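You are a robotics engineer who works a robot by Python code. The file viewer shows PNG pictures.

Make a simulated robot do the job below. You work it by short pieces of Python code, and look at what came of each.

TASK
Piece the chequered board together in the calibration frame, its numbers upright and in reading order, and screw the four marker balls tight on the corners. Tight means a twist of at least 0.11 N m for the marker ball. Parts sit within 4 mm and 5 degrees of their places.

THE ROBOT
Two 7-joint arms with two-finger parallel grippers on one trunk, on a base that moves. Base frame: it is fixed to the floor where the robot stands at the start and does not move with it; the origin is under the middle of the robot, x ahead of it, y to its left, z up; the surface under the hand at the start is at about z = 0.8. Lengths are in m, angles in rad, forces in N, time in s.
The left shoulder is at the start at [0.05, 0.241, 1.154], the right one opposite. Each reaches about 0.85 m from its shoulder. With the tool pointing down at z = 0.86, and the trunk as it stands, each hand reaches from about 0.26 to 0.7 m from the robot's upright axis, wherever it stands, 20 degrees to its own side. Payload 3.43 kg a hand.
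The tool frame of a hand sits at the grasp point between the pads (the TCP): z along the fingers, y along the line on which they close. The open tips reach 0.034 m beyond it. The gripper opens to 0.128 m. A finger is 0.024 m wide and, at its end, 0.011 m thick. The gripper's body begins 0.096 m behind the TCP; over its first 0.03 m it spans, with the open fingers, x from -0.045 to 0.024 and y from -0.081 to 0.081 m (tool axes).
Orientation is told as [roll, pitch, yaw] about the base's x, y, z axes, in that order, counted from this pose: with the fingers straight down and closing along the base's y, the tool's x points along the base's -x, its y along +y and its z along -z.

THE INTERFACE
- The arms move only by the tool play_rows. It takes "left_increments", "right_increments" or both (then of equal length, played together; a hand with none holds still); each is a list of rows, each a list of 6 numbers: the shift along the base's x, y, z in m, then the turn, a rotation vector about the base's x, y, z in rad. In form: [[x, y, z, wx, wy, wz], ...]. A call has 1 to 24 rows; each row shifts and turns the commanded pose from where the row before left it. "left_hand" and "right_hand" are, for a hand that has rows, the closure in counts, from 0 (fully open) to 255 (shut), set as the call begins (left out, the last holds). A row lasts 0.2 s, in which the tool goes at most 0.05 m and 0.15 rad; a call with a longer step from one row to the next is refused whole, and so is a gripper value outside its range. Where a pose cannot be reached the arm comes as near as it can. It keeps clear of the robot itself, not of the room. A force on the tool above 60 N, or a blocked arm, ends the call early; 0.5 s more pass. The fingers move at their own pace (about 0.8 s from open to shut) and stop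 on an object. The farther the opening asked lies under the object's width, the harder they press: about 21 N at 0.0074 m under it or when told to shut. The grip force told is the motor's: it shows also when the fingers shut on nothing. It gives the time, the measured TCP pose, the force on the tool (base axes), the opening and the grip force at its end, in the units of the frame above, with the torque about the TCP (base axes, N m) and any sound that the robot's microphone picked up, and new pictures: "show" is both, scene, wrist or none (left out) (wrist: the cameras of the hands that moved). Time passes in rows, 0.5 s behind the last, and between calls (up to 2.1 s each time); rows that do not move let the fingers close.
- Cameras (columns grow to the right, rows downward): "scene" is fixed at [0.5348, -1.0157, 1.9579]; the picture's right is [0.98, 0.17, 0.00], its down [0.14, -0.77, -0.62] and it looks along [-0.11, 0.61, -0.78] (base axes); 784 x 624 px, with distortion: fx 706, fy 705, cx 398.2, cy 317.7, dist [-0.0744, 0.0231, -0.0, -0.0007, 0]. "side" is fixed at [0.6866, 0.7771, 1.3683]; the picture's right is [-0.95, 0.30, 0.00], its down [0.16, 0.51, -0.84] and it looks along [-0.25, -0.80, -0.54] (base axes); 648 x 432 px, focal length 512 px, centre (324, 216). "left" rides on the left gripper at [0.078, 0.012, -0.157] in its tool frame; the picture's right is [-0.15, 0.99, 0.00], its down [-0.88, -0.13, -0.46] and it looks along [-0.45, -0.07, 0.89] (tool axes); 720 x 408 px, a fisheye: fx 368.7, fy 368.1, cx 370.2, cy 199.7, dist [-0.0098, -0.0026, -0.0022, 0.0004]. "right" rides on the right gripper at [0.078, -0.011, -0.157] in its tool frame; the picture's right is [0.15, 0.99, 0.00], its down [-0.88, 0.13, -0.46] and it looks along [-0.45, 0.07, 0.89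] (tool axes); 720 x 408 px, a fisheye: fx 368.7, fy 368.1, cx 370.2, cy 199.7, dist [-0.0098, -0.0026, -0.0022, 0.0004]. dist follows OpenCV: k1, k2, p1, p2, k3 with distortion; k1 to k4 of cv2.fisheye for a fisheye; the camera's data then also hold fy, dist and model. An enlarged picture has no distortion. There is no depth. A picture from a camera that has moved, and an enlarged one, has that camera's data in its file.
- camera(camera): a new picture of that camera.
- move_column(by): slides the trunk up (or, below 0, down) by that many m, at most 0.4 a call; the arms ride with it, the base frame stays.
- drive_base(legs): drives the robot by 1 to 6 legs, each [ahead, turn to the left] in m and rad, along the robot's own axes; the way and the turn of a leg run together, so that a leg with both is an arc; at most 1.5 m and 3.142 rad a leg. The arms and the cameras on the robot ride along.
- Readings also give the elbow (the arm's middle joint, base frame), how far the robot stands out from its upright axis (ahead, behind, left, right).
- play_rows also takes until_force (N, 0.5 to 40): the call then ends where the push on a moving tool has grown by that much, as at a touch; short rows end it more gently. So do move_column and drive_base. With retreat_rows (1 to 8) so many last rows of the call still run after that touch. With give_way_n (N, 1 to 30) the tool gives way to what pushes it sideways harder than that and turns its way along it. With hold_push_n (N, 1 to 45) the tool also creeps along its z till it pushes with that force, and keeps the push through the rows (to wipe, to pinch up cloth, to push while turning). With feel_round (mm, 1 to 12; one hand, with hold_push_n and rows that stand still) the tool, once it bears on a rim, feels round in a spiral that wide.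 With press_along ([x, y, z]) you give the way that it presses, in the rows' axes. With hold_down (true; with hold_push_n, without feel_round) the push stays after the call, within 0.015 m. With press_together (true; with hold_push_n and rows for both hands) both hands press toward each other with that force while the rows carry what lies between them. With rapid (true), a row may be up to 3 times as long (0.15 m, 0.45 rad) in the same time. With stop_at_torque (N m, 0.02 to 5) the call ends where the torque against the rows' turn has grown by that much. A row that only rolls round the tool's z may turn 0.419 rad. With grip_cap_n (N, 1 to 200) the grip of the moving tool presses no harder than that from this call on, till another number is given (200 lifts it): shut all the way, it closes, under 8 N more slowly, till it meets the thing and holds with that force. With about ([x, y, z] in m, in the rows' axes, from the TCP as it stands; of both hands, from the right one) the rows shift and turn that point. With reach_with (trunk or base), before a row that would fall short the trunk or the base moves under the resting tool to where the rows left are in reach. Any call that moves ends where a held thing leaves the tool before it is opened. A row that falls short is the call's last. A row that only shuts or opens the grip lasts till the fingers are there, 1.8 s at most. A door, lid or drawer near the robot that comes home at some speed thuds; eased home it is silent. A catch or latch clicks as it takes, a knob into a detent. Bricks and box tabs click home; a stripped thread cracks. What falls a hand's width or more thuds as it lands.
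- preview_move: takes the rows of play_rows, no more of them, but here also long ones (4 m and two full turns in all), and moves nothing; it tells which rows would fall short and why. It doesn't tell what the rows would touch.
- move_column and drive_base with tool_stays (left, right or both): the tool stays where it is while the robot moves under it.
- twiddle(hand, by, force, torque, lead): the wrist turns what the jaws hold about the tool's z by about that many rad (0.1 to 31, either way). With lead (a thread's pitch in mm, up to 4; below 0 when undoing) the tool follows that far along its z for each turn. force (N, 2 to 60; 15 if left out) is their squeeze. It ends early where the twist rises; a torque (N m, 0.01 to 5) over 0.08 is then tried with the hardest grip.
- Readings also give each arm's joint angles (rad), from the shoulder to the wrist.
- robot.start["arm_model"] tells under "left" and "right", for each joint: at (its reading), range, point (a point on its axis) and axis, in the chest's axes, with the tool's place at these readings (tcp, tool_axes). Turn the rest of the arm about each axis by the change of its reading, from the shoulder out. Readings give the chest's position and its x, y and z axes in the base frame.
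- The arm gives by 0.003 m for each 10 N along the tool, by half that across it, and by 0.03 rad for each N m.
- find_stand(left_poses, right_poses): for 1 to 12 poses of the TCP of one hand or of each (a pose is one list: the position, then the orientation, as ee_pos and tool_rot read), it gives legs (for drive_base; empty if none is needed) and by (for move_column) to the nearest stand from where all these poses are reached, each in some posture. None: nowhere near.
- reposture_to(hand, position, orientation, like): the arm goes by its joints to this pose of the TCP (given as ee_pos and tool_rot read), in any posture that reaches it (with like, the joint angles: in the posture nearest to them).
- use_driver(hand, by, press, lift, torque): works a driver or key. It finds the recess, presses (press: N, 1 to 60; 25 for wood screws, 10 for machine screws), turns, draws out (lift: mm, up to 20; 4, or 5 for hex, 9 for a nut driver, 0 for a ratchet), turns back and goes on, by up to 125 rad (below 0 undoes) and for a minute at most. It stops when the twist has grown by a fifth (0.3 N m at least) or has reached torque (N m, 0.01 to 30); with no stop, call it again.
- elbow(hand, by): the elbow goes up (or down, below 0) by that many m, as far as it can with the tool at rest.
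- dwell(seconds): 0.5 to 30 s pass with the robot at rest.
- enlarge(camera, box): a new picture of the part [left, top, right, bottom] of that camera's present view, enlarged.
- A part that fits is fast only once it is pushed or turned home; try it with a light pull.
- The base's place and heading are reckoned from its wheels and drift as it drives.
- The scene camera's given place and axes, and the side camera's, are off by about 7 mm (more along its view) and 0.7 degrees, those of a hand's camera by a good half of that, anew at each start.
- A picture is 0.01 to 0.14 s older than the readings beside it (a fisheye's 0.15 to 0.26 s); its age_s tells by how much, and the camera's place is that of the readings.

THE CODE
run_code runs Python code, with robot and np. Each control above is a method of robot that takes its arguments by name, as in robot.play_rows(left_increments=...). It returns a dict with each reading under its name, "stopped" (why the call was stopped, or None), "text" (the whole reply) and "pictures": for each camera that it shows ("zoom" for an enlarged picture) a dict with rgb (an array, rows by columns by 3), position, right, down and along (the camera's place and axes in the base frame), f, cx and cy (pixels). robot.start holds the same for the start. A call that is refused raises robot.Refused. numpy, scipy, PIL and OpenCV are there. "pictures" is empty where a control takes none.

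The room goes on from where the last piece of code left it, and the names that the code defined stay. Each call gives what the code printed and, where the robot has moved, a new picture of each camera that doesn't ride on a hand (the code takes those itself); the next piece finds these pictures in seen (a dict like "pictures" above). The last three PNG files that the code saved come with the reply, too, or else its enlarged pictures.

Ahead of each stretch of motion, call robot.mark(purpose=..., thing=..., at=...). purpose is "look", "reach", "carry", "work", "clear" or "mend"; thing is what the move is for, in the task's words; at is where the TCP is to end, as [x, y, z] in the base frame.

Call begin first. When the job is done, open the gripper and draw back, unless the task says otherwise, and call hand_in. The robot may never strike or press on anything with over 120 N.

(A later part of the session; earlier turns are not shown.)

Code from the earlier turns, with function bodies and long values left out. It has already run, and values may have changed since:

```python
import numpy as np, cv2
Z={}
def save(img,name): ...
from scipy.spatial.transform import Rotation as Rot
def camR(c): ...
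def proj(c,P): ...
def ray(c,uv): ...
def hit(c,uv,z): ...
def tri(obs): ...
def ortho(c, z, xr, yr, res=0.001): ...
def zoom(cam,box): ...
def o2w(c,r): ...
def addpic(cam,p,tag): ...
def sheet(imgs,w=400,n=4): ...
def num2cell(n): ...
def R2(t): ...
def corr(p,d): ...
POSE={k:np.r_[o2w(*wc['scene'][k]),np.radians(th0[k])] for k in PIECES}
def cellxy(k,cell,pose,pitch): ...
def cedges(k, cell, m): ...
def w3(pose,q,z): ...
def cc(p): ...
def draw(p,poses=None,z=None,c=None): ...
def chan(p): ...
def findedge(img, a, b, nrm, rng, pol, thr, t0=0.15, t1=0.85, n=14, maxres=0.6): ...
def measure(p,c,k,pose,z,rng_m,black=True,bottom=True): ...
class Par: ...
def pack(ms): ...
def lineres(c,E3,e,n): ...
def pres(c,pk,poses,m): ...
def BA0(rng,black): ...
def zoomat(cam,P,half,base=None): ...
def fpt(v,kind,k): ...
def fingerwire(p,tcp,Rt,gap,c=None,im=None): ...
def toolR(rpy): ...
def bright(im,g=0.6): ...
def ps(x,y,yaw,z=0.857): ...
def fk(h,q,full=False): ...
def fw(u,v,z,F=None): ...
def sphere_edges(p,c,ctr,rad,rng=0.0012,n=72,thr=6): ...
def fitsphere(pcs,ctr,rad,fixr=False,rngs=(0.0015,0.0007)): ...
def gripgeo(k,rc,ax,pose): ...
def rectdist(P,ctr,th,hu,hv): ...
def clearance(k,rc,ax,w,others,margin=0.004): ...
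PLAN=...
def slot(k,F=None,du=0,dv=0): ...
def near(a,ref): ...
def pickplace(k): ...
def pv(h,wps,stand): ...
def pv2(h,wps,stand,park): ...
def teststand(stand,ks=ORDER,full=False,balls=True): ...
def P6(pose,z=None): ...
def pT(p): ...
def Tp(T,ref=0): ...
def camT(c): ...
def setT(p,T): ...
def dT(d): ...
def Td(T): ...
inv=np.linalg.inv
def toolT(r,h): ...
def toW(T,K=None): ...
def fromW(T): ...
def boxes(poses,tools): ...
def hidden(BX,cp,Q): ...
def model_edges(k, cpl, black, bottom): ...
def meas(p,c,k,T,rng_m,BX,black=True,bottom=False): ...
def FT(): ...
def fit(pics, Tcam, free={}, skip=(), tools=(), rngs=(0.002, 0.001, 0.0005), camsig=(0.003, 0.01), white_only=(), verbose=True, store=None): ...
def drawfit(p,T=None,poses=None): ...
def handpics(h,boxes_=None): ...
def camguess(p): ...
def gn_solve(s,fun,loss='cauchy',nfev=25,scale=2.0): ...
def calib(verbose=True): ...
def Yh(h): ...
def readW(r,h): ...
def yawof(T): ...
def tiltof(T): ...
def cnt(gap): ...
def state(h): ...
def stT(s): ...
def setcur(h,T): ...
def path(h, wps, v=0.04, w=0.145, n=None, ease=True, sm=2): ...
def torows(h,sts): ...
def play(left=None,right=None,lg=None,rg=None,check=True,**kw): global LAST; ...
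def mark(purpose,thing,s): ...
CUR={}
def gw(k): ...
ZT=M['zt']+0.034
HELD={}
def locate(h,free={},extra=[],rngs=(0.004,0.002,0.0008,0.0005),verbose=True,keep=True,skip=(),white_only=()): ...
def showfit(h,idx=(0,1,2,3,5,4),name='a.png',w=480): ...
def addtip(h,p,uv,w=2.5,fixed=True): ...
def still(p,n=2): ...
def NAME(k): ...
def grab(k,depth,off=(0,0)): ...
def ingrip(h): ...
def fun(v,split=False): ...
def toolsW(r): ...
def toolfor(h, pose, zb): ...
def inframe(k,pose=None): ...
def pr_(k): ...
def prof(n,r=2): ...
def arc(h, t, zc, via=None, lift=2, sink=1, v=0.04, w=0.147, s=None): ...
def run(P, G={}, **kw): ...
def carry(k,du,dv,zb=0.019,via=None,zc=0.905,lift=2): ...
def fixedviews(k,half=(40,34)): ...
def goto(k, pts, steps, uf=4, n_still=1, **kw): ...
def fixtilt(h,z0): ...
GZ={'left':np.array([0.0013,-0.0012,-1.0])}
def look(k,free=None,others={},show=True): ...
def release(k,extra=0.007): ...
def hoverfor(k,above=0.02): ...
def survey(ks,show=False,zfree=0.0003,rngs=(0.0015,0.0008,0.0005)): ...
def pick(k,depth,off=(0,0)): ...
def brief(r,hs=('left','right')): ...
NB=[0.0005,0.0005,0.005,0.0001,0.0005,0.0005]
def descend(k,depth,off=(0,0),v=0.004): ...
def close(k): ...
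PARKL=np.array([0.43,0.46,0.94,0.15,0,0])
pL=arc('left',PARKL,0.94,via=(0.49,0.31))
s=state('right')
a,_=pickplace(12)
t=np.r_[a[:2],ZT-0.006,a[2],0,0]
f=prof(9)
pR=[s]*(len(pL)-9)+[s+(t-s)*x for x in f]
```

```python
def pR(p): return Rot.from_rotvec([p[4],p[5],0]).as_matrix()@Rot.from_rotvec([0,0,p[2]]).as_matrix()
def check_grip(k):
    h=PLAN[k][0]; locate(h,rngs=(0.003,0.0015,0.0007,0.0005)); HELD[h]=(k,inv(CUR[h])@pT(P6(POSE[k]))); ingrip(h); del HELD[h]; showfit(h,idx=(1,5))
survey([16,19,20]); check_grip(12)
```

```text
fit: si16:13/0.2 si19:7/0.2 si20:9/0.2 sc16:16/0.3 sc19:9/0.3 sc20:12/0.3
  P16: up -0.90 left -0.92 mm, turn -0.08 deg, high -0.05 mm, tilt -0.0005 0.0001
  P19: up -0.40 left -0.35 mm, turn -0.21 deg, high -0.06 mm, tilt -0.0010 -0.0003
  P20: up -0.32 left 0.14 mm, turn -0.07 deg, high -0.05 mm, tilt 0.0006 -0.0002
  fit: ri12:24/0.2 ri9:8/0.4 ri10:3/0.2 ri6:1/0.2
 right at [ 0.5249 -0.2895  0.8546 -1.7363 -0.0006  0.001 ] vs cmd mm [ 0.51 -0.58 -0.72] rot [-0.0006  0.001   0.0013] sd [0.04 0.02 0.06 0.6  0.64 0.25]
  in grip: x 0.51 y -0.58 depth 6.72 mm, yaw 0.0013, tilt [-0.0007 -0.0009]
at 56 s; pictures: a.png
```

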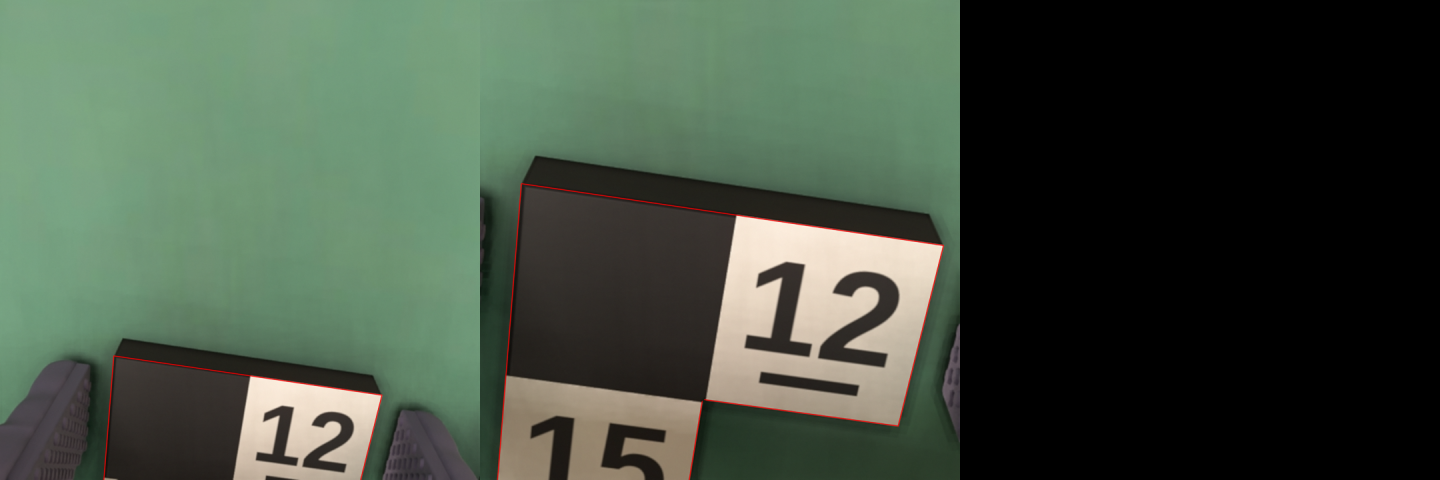

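```python
def look(k,free=None,others={},show=True,tiltfree=False):
    h=PLAN[k][0]; POSE[k]=Tp(CUR[h]@HELD[h][1]); ex=fixedviews(k); ts=0.01 if tiltfree else 0.001
    locate(h,free={k:free or [0.002,0.002,0.004,0.001,ts,ts],**others},extra=ex,rngs=(0.003,0.0015,0.0007,0.0005))
    if tiltfree:
        z=HELD[h][1][:3,2]; print('  seen tilt in grip',z[:2].round(4),'assumed',GZ[h][:2].round(4))
        if np.linalg.norm(z[:2]-GZ[h][:2])>0.005: GZ[h]=z.copy()
    fixtilt(h,GZ[h]); ingrip(h); pr_(k)
    for o in others: pr_(o)
    if show:
        pics,T,_=Z['last',h]; save(sheet([drawfit(pics[i],T) for i in(1,3,4,5)]+[drawfit(p) for p in ex],520,3),'a.png')
if close(12):
    run({'right':still(carry(12,0.0016,0.0009,zb=0.019,via=(0.55,-0.04)),2)}); look(12,tiltfree=True)
```

```text
R t=56.5 read [ 0.5249 -0.2901  0.8563] dev [-0.  -0.5  1.7] F(up,left,z) [ 0.   0.7 -0.1] Tq [0.0, -0.03, -0.03] gap 0.0668 18.1 q [ 1.3  1.4 -1.5  2.1 -1.7  1.4 -0.7]
  fit: ri12:17/0.2 ri9:10/0.3 ri10:3/0.2 ri6:2/0.1 si12:8/0.3 sc12:9/0.1
 right at [ 0.5252 -0.2895  0.8559 -1.7361 -0.0004 -0.0008] vs cmd mm [0.24 0.07 1.34] rot [ 0.0002 -0.0017  0.0002] sd [0.04 0.03 0.04 0.45 0.62 0.26]
  in grip: x 0.26 y 0.09 depth 5.38 mm, yaw 0.0051, tilt [-0.0002  0.0003]
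 R t=60.8 read [0.5274 0.2037 0.8818] dev [ 0.7  0.8 -1.2] F(up,left,z) [ 0.5 -0.1 -0.3] Tq [0.02, 0.0, 0.02] gap 0.0668 18.5 q [ 1.4 -0.2 -1.5  1.4 -1.7  1.6  1.7]
  fit: ri3:12/0.4 riF:10/0.5 ri12:17/0.2 ri19:4/0.2 ri16:3/0.2 si12:5/0.5
 right at [ 0.5272  0.2026  0.8825 -3.2298 -0.0016  0.0012] vs cmd mm [ 0.46 -0.26 -0.51] rot [-0.0013  0.001  -0.004 ] sd [0.07 0.06 0.06 0.68 0.86 0.37]
  seen tilt in grip [0.0021 0.0027] assumed [-0.0002  0.0003]
  in grip: x 0.22 y 0.12 depth 5.24 mm, yaw 0.0050, tilt [-0.0002  0.0003]
  P12: up 2.05 left 0.71 mm, turn -0.22 deg, high 18.36 mm, tilt -0.0013 0.0010
at 61 s; pictures: scene, side, a.png
```

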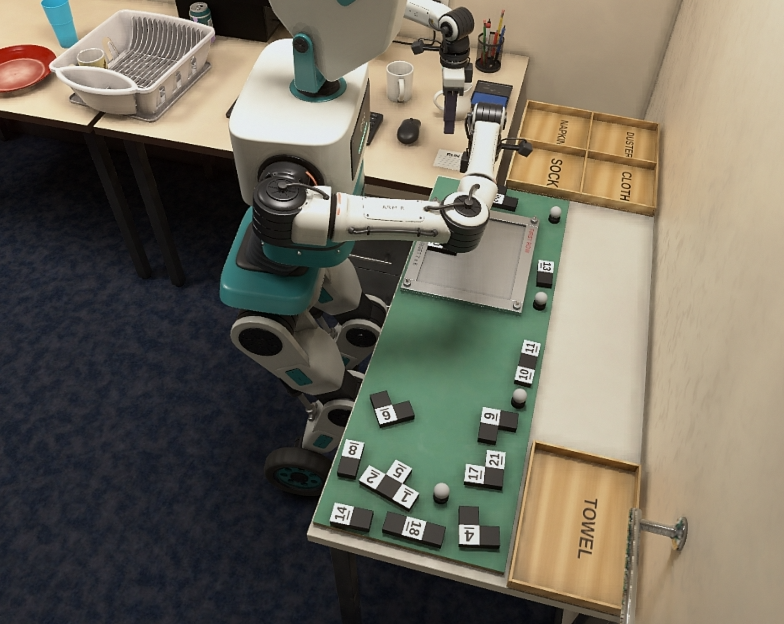

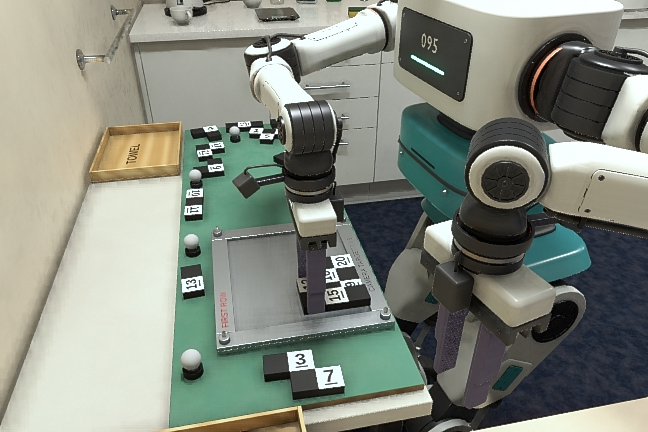

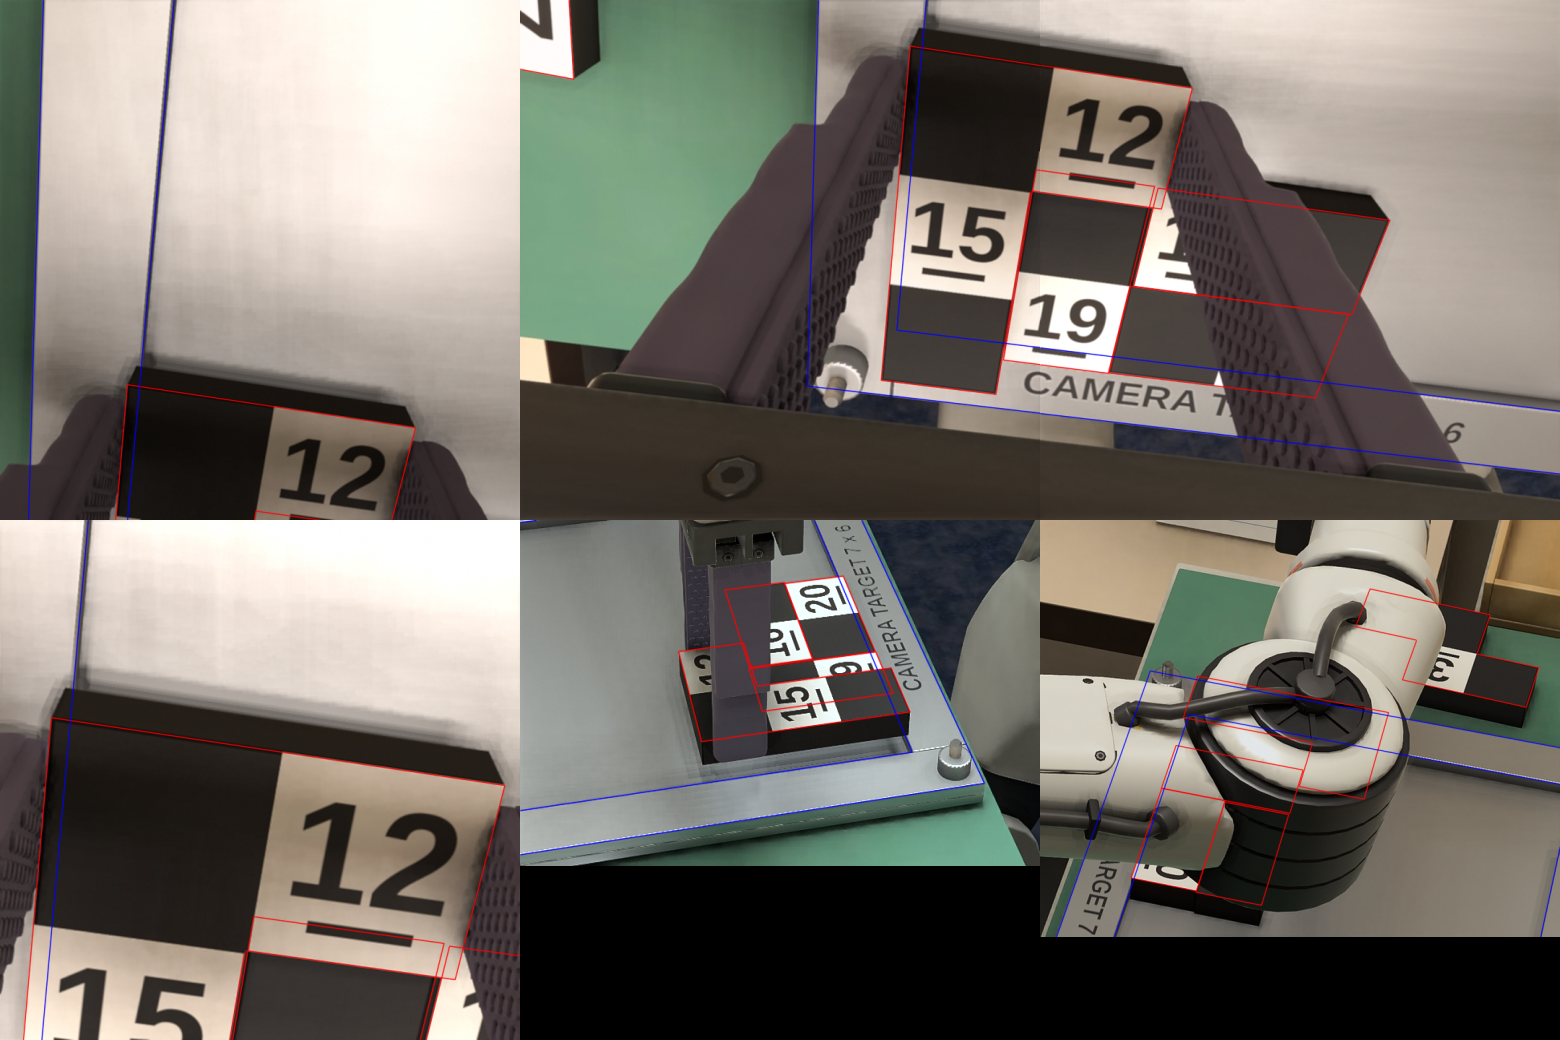

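```python
goto(12,[(1.6,0.7,12.5),(1.3,-0.6,8.3)],[2,3],uf=3,n_still=3); look(12,others={19:NB,16:NB,20:NB})
```

```text
R t=62.6 read [0.5256 0.2017 0.8713] dev [-0.7  0.3 -1.1] F(up,left,z) [ 0.6 -0.2 -1. ] Tq [0.01, 0.0, 0.01] gap 0.0668 18.1 q [ 1.4 -0.2 -1.5  1.4 -1.8  1.6  1.6]
  fit: ri3:12/0.2 riF:10/0.5 ri12:17/0.4 ri16:2/0.0 ri19:3/0.2 si12:5/0.1 si16:3/0.1 si19:3/0.2 si20:1/0.2 sc20:1/0.1
 right at [ 0.5267  0.2012  0.8724 -3.2209 -0.0028  0.0012] vs cmd mm [ 0.37 -0.2  -0.02] rot [-0.0025  0.001   0.005 ] sd [0.06 0.06 0.08 0.67 0.81 0.41]
  in grip: x 0.23 y 0.12 depth 5.25 mm, yaw 0.0052, tilt [-0.0002  0.0003]
  P12: up 1.63 left -0.96 mm, turn 0.28 deg, high 8.29 mm, tilt -0.0025 0.0010
  P19: up -0.43 left -0.63 mm, turn 0.01 deg, high -0.04 mm, tilt -0.0010 -0.0004
  P16: up -0.94 left -0.92 mm, turn -0.07 deg, high -0.03 mm, tilt -0.0005 0.0001
  P20: up -0.32 left -0.04 mm, turn -0.07 deg, high -0.01 mm, tilt 0.0006 -0.0002
at 63 s; pictures: scene, side, a.png
```

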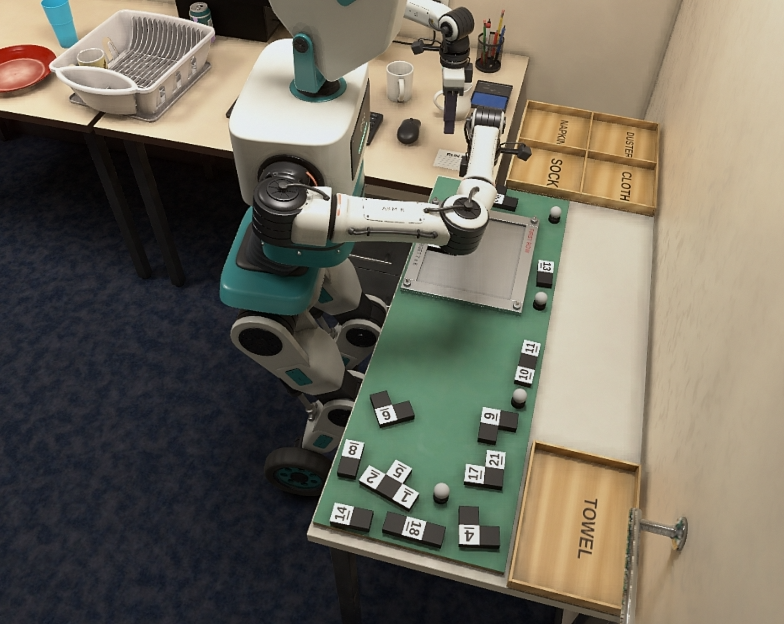

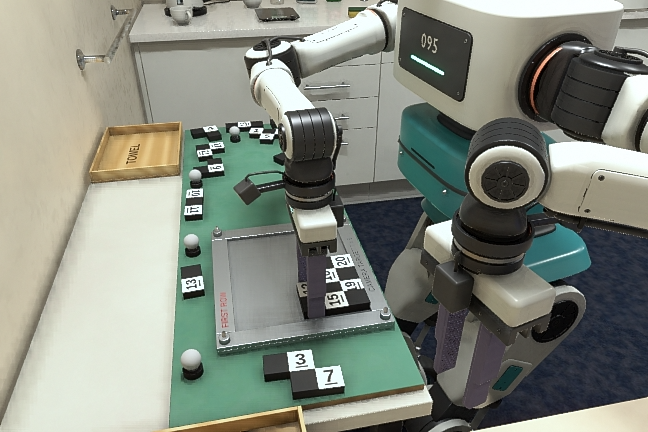

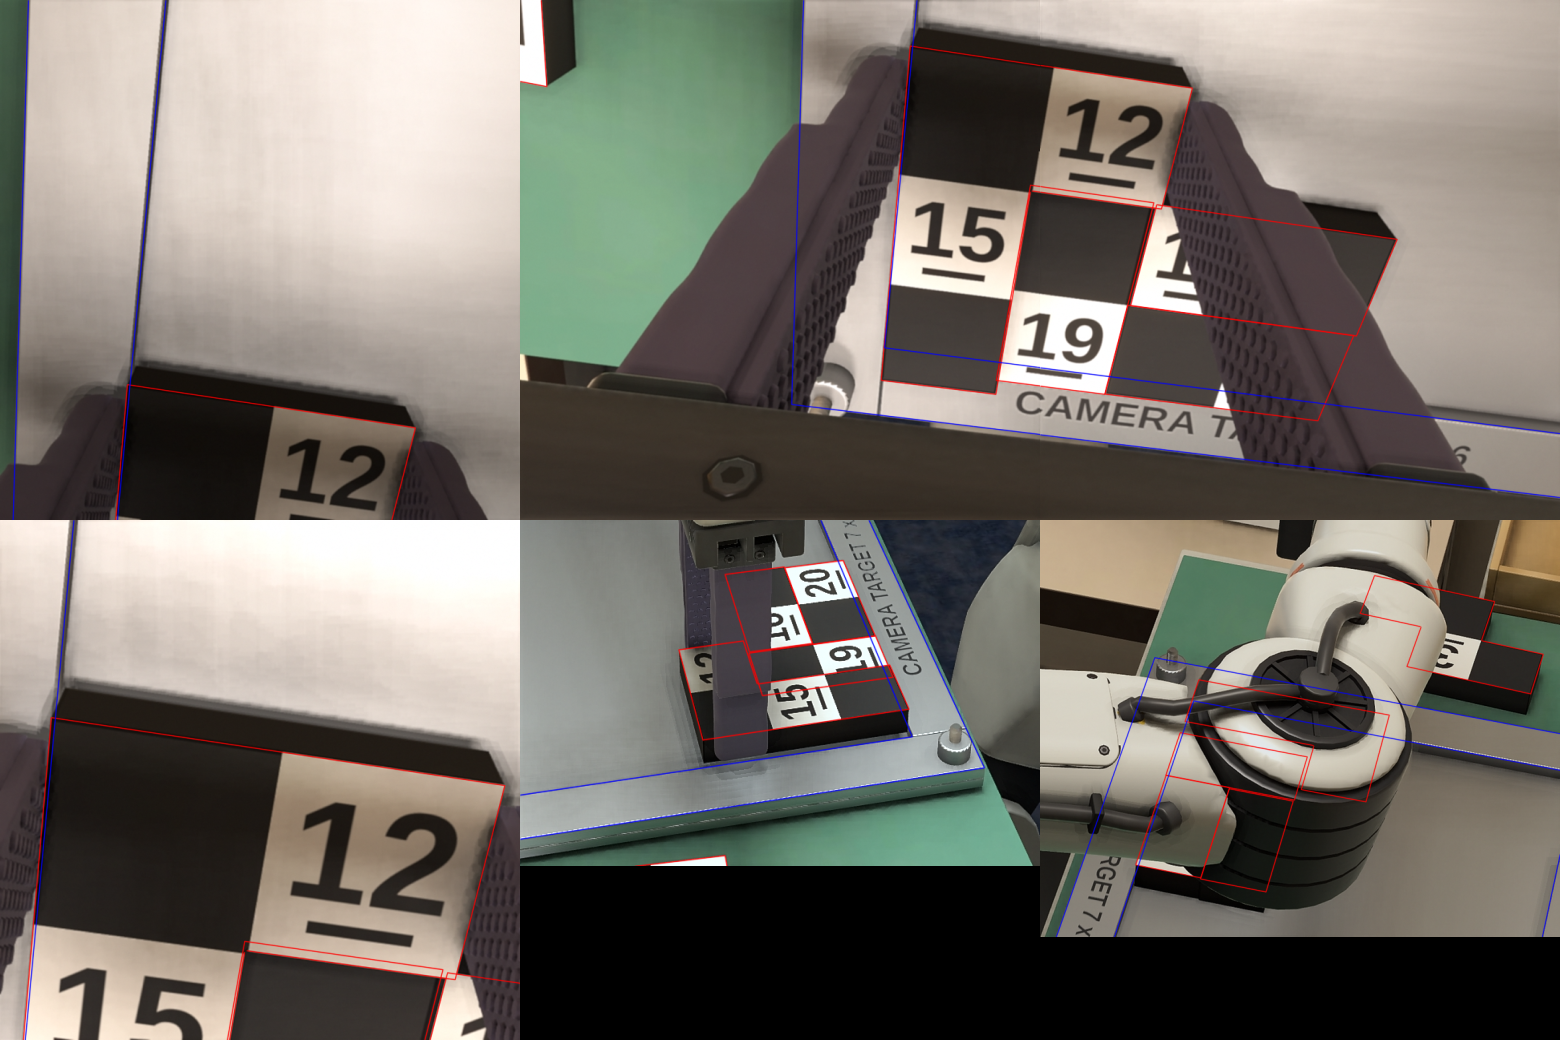

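```python
goto(12,[(1.2,-0.7,3.0),(-0.6,0.6,0.7)],[2,5],uf=3,n_still=2); look(12,others={19:NB,16:NB,20:NB})
```

```text
R t=64.6 read [0.5238 0.2027 0.8649] dev [-0.7 -0.   0.1] F(up,left,z) [ 0.6 -2.5 -0.5] Tq [-0.1, 0.0, 0.1] gap 0.0668 17.9 q [ 1.4 -0.2 -1.5  1.4 -1.8  1.6  1.7]
  fit: ri3:12/0.4 riF:10/0.4 ri12:17/0.2 ri19:3/0.2 ri16:2/0.1 si12:5/0.3 si16:2/0.1 si19:4/0.1 sc20:1/0.0
 right at [ 0.5246  0.2028  0.8648 -3.2257 -0.0031 -0.0049] vs cmd mm [ 0.01  0.01 -0.04] rot [-0.0028 -0.0051 -0.    ] sd [0.06 0.06 0.08 0.66 0.9  0.41]
  in grip: x 0.22 y 0.12 depth 5.23 mm, yaw 0.0051, tilt [-0.0002  0.0003]
  P12: up -0.45 left 0.54 mm, turn 0.00 deg, high 0.48 mm, tilt -0.0028 -0.0051
  P19: up -0.39 left -0.57 mm, turn 0.16 deg, high -0.04 mm, tilt -0.0010 -0.0004
  P16: up -0.87 left -0.87 mm, turn -0.04 deg, high -0.03 mm, tilt -0.0005 0.0001
  P20: up -0.32 left -0.07 mm, turn -0.07 deg, high -0.01 mm, tilt 0.0006 -0.0002
at 65 s; pictures: scene, side, a.png
```

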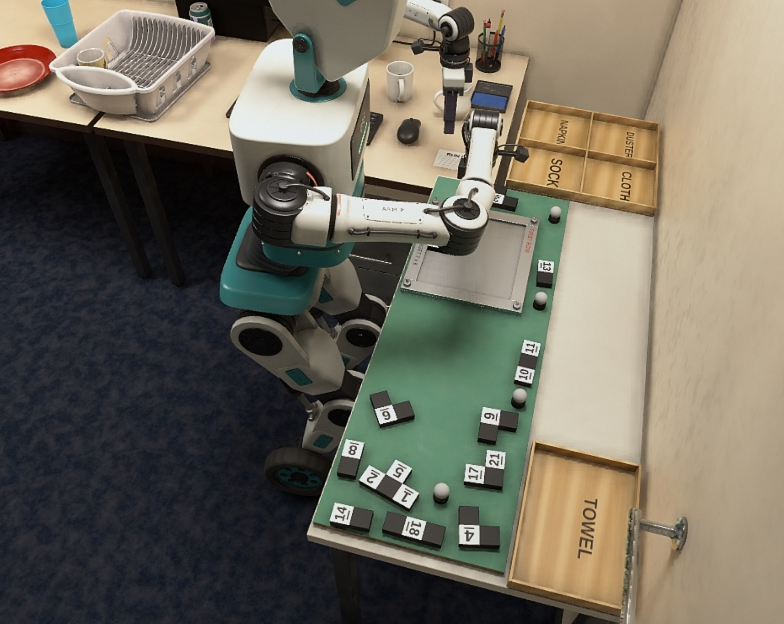

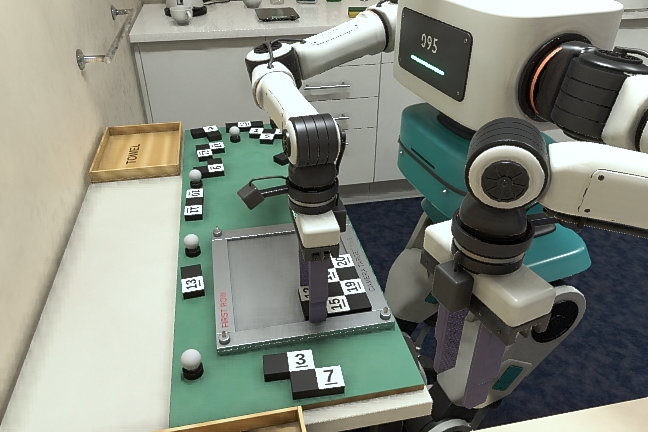

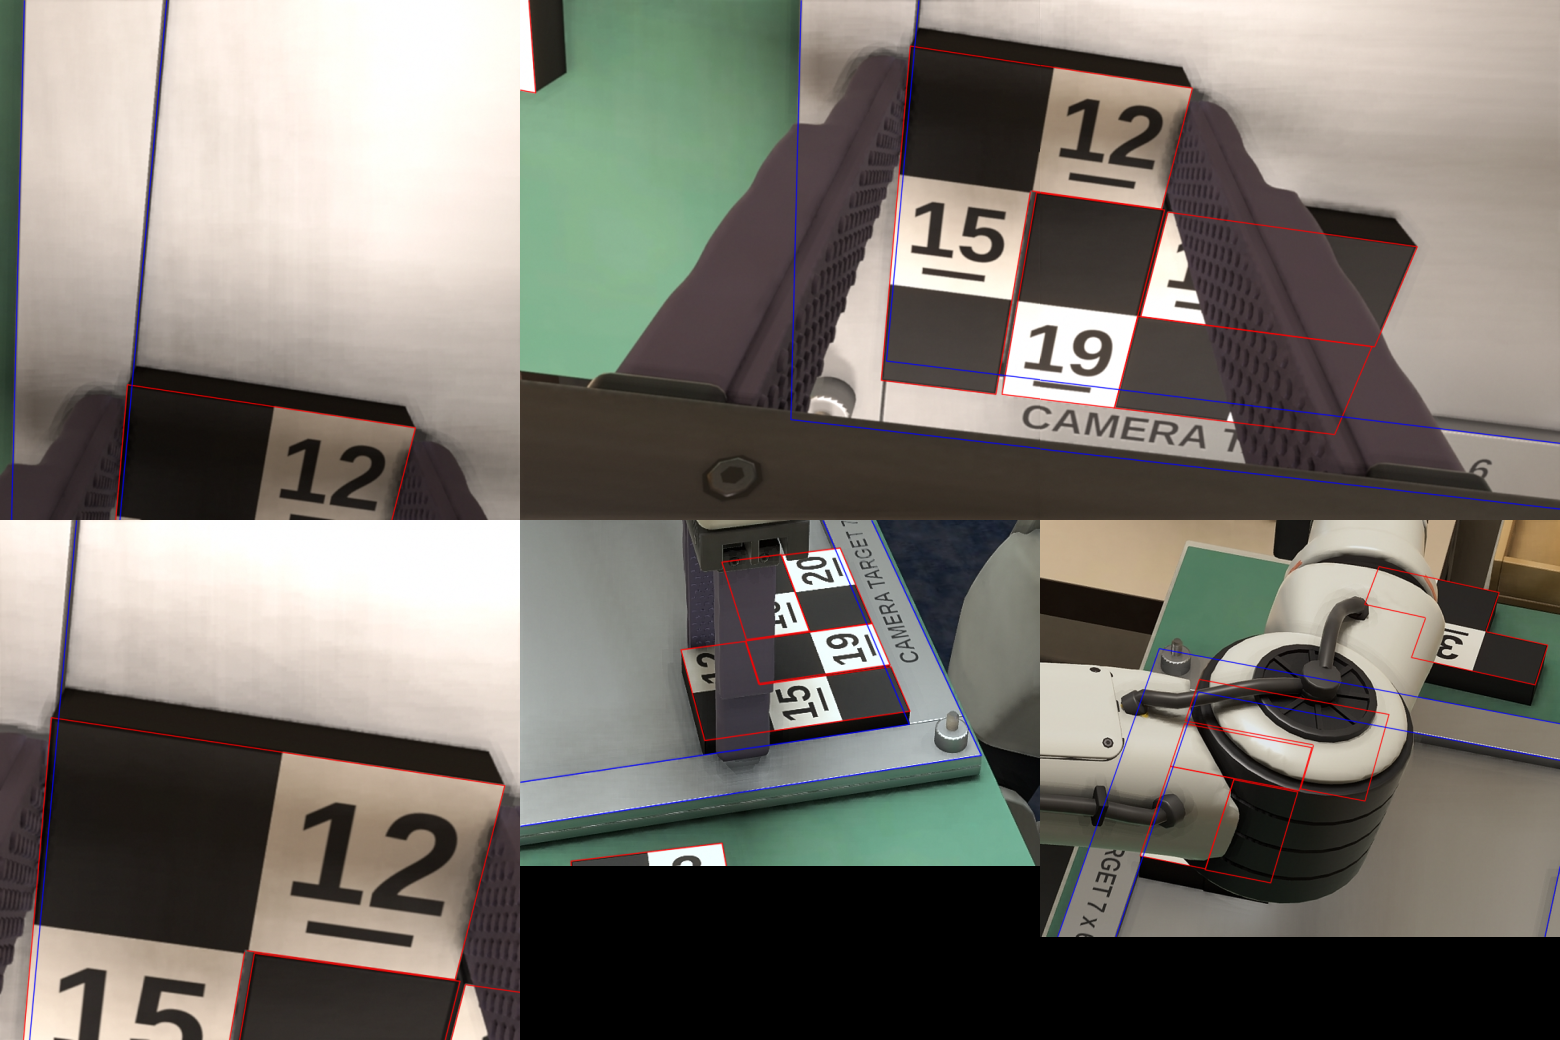

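```python
def liftclear(h,thing,dz=0.022):
    s=state(h); t=s.copy(); t[2]+=dz; mark('clear',thing,t)
    return play(**{h:[s+(t-s)*x for x in(0.3,1.0)]})
def approach(k,via=None,above=0.007,zc=0.905,gap=None,lift=0,other=None,og=None):
    h=PLAN[k][0]; t=hoverfor(k,above); mark('reach',NAME(k),t)
    Pp={h:still(arc(h,t,zc,via=via,lift=lift,sink=1),3)}; G={h:gw(k)+(gap or 0.008)}
    if other is not None:
        o='left' if h=='right' else 'right'; Pp[o]=other
        if og is not None: G[o]=og
    return run(Pp,G)
PLAN[8]=('right',(1.7,0),'v',1,-272,-185)
print(clearance(8,(1.7,0),'v',1,[1,6,14],margin=0.0035))
release(12); liftclear('right',NAME(12))
approach(8,via=(0.52,-0.14),gap=0.007)
survey([12,16,19,20]); check_grip(8)
```

```text
[('p1', np.float64(4.1)), ('p1', np.float64(54.0))]
 R t=65.5 read [0.5237 0.2039 0.8649] dev [-0.8  1.1  0.1] F(up,left,z) [-0.5  0.7 -1. ] Tq [0.04, 0.01, 0.0] gap 0.0746 0.1 q [ 1.4 -0.2 -1.5  1.4 -1.8  1.6  1.7]
 R t=66.3 read [0.5235 0.2045 0.8862] dev [-1.   1.7 -0.6] F(up,left,z) [0.6 1.1 0. ] Tq [0.0, 0.0, -0.03] gap 0.0746 0.1 q [ 1.4 -0.2 -1.5  1.4 -1.7  1.6  1.7]
 R t=70.8 read [ 0.3704 -0.4301  0.8688] dev [-1.4 -0.9  0.5] F(up,left,z) [0.6 0.1 0.2] Tq [0.02, 0.0, -0.02] gap 0.0407 0.1 q [ 1.2  2.1 -1.6  2.2 -1.6  1.2  1.8]
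  fit: si12:18/0.2 si16:13/0.2 si19:7/0.1 si20:9/0.1 sc12:22/0.2 sc16:16/0.3 sc19:9/0.2 sc20:12/0.3
  P12: up -0.44 left 0.40 mm, turn -0.04 deg, high -0.05 mm, tilt 0.0002 -0.0006
  P16: up -0.89 left -0.92 mm, turn -0.06 deg, high -0.04 mm, tilt -0.0006 0.0000
  P19: up -0.43 left -0.59 mm, turn 0.16 deg, high -0.06 mm, tilt -0.0010 -0.0005
  P20: up -0.33 left -0.12 mm, turn 0.00 deg, high -0.05 mm, tilt 0.0008 -0.0007
  fit: ri1:20/0.2 ri18:1/0.2 ri8:16/0.3 ri14:1/0.0
 right at [ 0.3694 -0.4292  0.868  -4.743   0.0001 -0.0037] vs cmd mm [-2.35 -0.04 -0.31] rot [ 0.0001 -0.0037  0.0007] sd [0.05 0.04 0.06 0.77 0.96 0.3 ]
  in grip: x -0.10 y -2.20 depth -6.70 mm, yaw 0.0007, tilt [-0.0003 -0.0037]
at 71 s; pictures: scene, side, a.png
```

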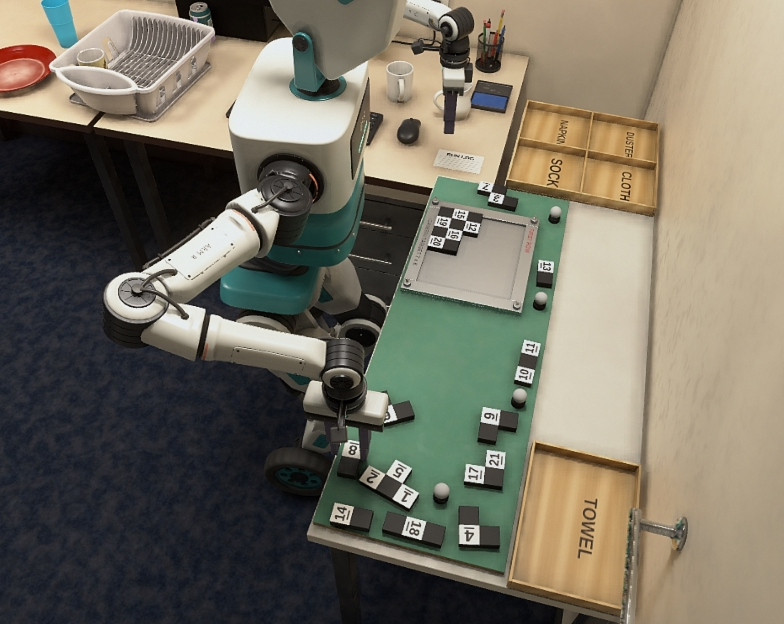

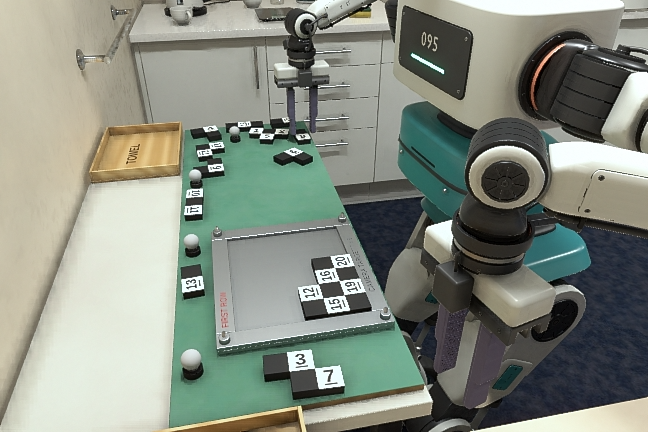

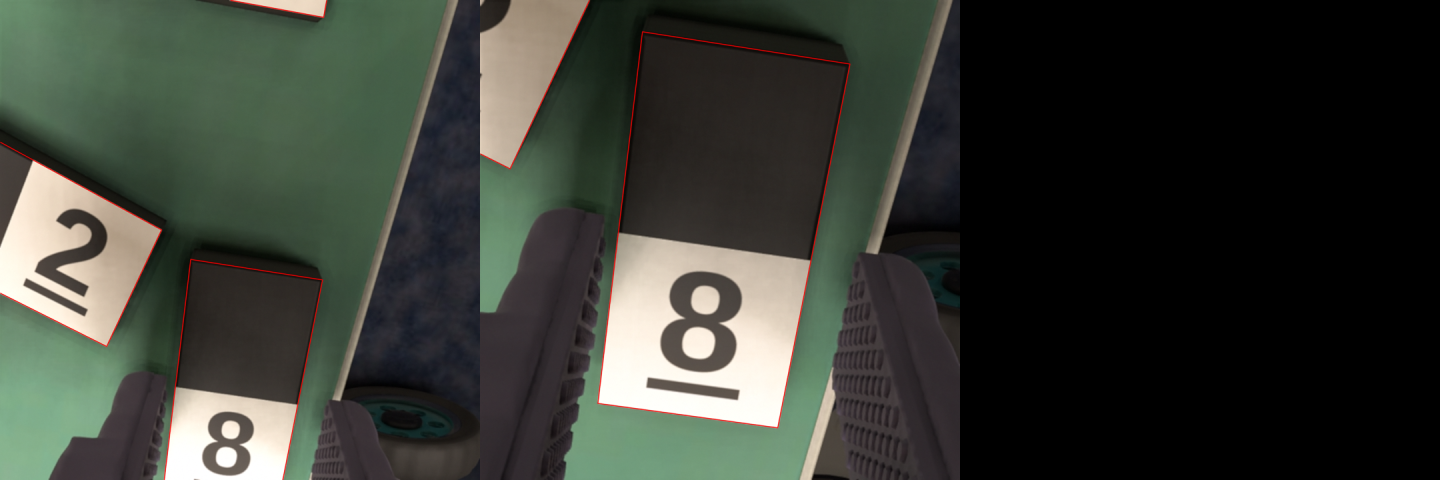

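```python
def take(k,depth,off=(0,0),tol=0.0016):
    h=PLAN[k][0]
    if not descend(k,depth,off): return False
    d=ZT-CUR[h][2,3]
    if abs(d-depth)>tol: print('depth off',d); return False
    return close(k)
if take(8,0.006):
    run({'right':still(carry(8,0.001,-0.0014,zb=0.019,via=(0.55,-0.14)),2)}); look(8)
```

```text
R t=72.2 read [ 0.3726 -0.4294  0.8547] dev [ 0.8 -0.2 -0.6] F(up,left,z) [ 0.8 -0.4 -0.3] Tq [-0.01, -0.02, 0.02] gap 0.0407 0.2 q [ 1.2  2.1 -1.6  2.2 -1.7  1.2  1.8]
 right at [ 0.3726 -0.4286  0.8549 -4.7426  0.0003 -0.0041] vs cmd mm [ 0.83  0.6  -0.4 ] rot [ 0.0002 -0.0023  0.0011] sd [0.04 0.03 0.06 0.78 0.9  0.31]
  in grip: x 0.63 y 0.93 depth 6.40 mm, yaw 0.0011, tilt [-0.0004 -0.0041]
 R t=73.2 read [ 0.3726 -0.4295  0.8548] dev [ 0.  -0.9 -0.1] F(up,left,z) [0.7 0.7 0. ] Tq [-0.05, 0.02, 0.0] gap 0.0323 18.5 q [ 1.2  2.1 -1.6  2.2 -1.7  1.2  1.8]
  fit: ri1:19/0.2 ri18:1/0.1 ri8:9/0.3 si8:6/0.4 sc8:3/0.5
 right at [ 0.3726 -0.4286  0.8549 -4.7508 -0.0001 -0.0045] vs cmd mm [-0.02 -0.04  0.02] rot [-0.0003 -0.0004 -0.0082] sd [0.05 0.03 0.09 0.89 0.91 0.42]
  in grip: x 0.85 y 0.04 depth 6.42 mm, yaw 0.0087, tilt [ 0.0001 -0.0014]
 R t=73.7 read [ 0.3736 -0.4281  0.8608] dev [ 1.   0.5 -0.1] F(up,left,z) [-0.2  0.3 -0.3] Tq [-0.03, 0.04, 0.03] gap 0.0326 17.7 q [ 1.2  2.1 -1.6  2.2 -1.6  1.2  1.8]
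 R t=78.6 read [0.5703 0.2145 0.8828] dev [-0.8  0.9  0.8] F(up,left,z) [-0.1  0.1  0.3] Tq [0.02, -0.02, -0.01] gap 0.0326 18.8 q [ 1.4 -0.2 -1.5  1.2 -1.8  1.6  1.5]
  fit: ri3:15/0.2 riF:15/0.3 ri8:12/0.3 ri13:3/0.2 ri12:5/0.2 ri19:1/0.4 si8:1/0.5 sc8:1/1.1
 right at [ 0.572   0.213   0.8825 -3.2168  0.      0.0009] vs cmd mm [ 0.9  -0.62  0.51] rot [-0.0013  0.0012  0.0053] sd [0.05 0.05 0.04 0.49 0.47 0.23]
  in grip: x 0.80 y -0.01 depth 6.35 mm, yaw 0.0090, tilt [ 0.0001 -0.0014]
  P8: up 1.87 left -1.88 mm, turn 0.29 deg, high 19.44 mm, tilt -0.0013 0.0012
at 79 s; pictures: scene, side, a.png
```

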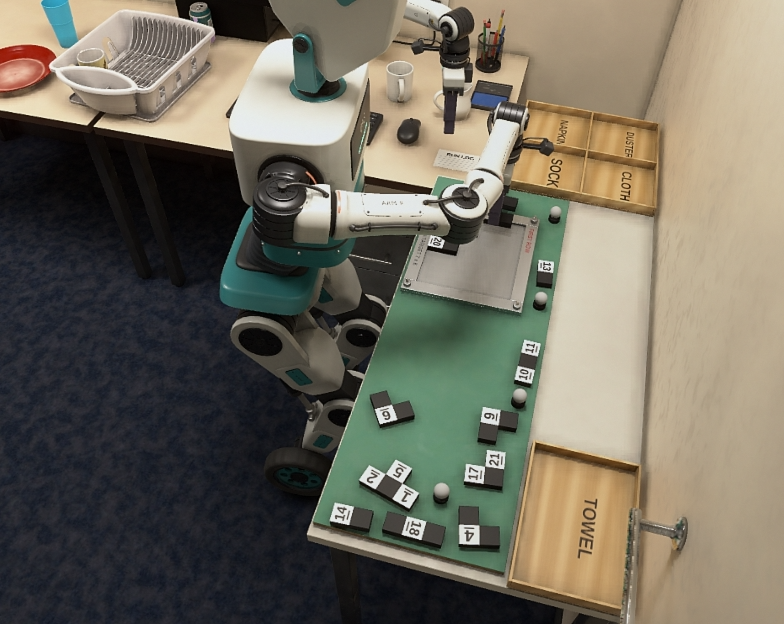

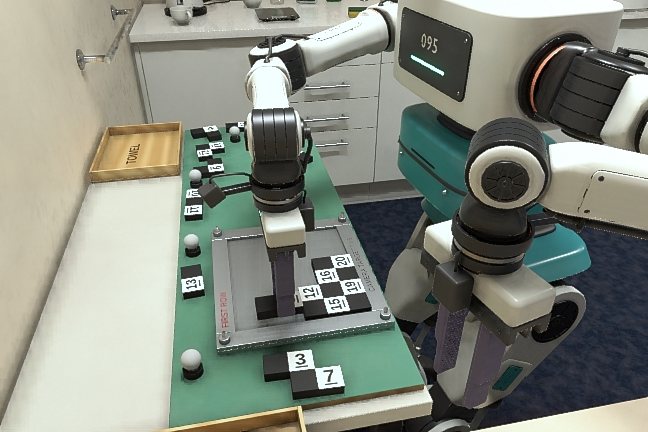

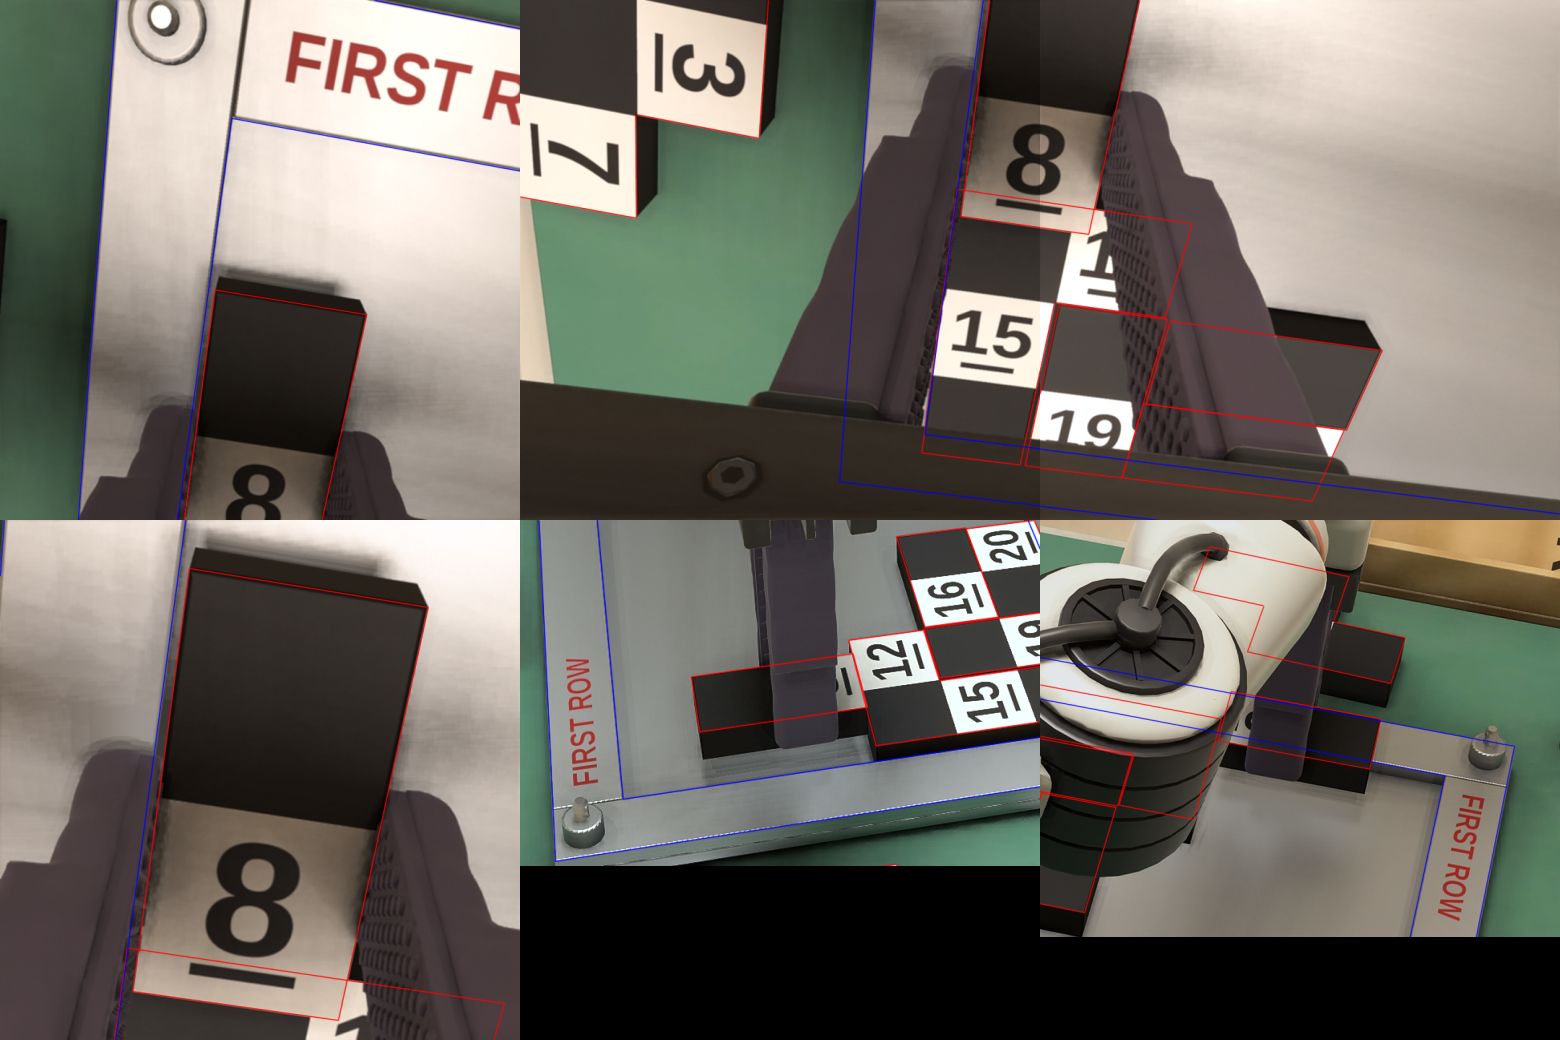

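```python
def run(P,G={},**kw):
    n=max(len(p) for p in P.values()); P={h:list(p)+[p[-1]]*(n-len(p)) for h,p in P.items()}
    if n==25 and all(np.allclose(p[-1],p[-3]) for p in P.values()): n=24; P={h:p[:24] for h,p in P.items()}
    cuts=[0,n] if n<=24 else [0,max(3,n-24),n]
    for a,b in zip(cuts,cuts[1:]):
        r=play(**{h:p[a:b] for h,p in P.items()},**({h[0]+'g':g for h,g in G.items()} if a==0 else {}),**kw)
        if r['stopped']: break
    return r
goto(8,[(1.2,-1.5,12),(0.6,-1.1,3.0),(-1.15,0.55,0.7)],[2,2,5],uf=3,n_still=2); look(8,others={12:NB})
```

```text
R t=81.0 read [0.5698 0.216  0.8636] dev [ 0.6  0.3 -0.1] F(up,left,z) [-0.1 -0.4 -0.7] Tq [0.01, 0.0, -0.01] gap 0.0326 18.4 q [ 1.4 -0.2 -1.5  1.1 -1.8  1.6  1.5]
  fit: ri3:15/0.2 riF:14/0.3 ri8:12/0.3 ri13:2/0.3 ri12:3/0.1 si8:2/0.2 si12:8/0.2 sc8:1/0.7
 right at [ 0.5697  0.2154  0.8635 -3.2177  0.0004  0.0007] vs cmd mm [ 0.51 -0.27 -0.19] rot [-0.0009  0.001   0.0042] sd [0.04 0.05 0.05 0.62 0.66 0.24]
  in grip: x 0.80 y -0.00 depth 6.35 mm, yaw 0.0081, tilt [ 0.0001 -0.0014]
  P8: up -0.64 left 0.33 mm, turn 0.29 deg, high 0.50 mm, tilt -0.0009 0.0010
  P12: up -0.43 left 0.41 mm, turn -0.07 deg, high -0.08 mm, tilt 0.0001 -0.0006
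at 81 s; pictures: scene, side, a.png
```

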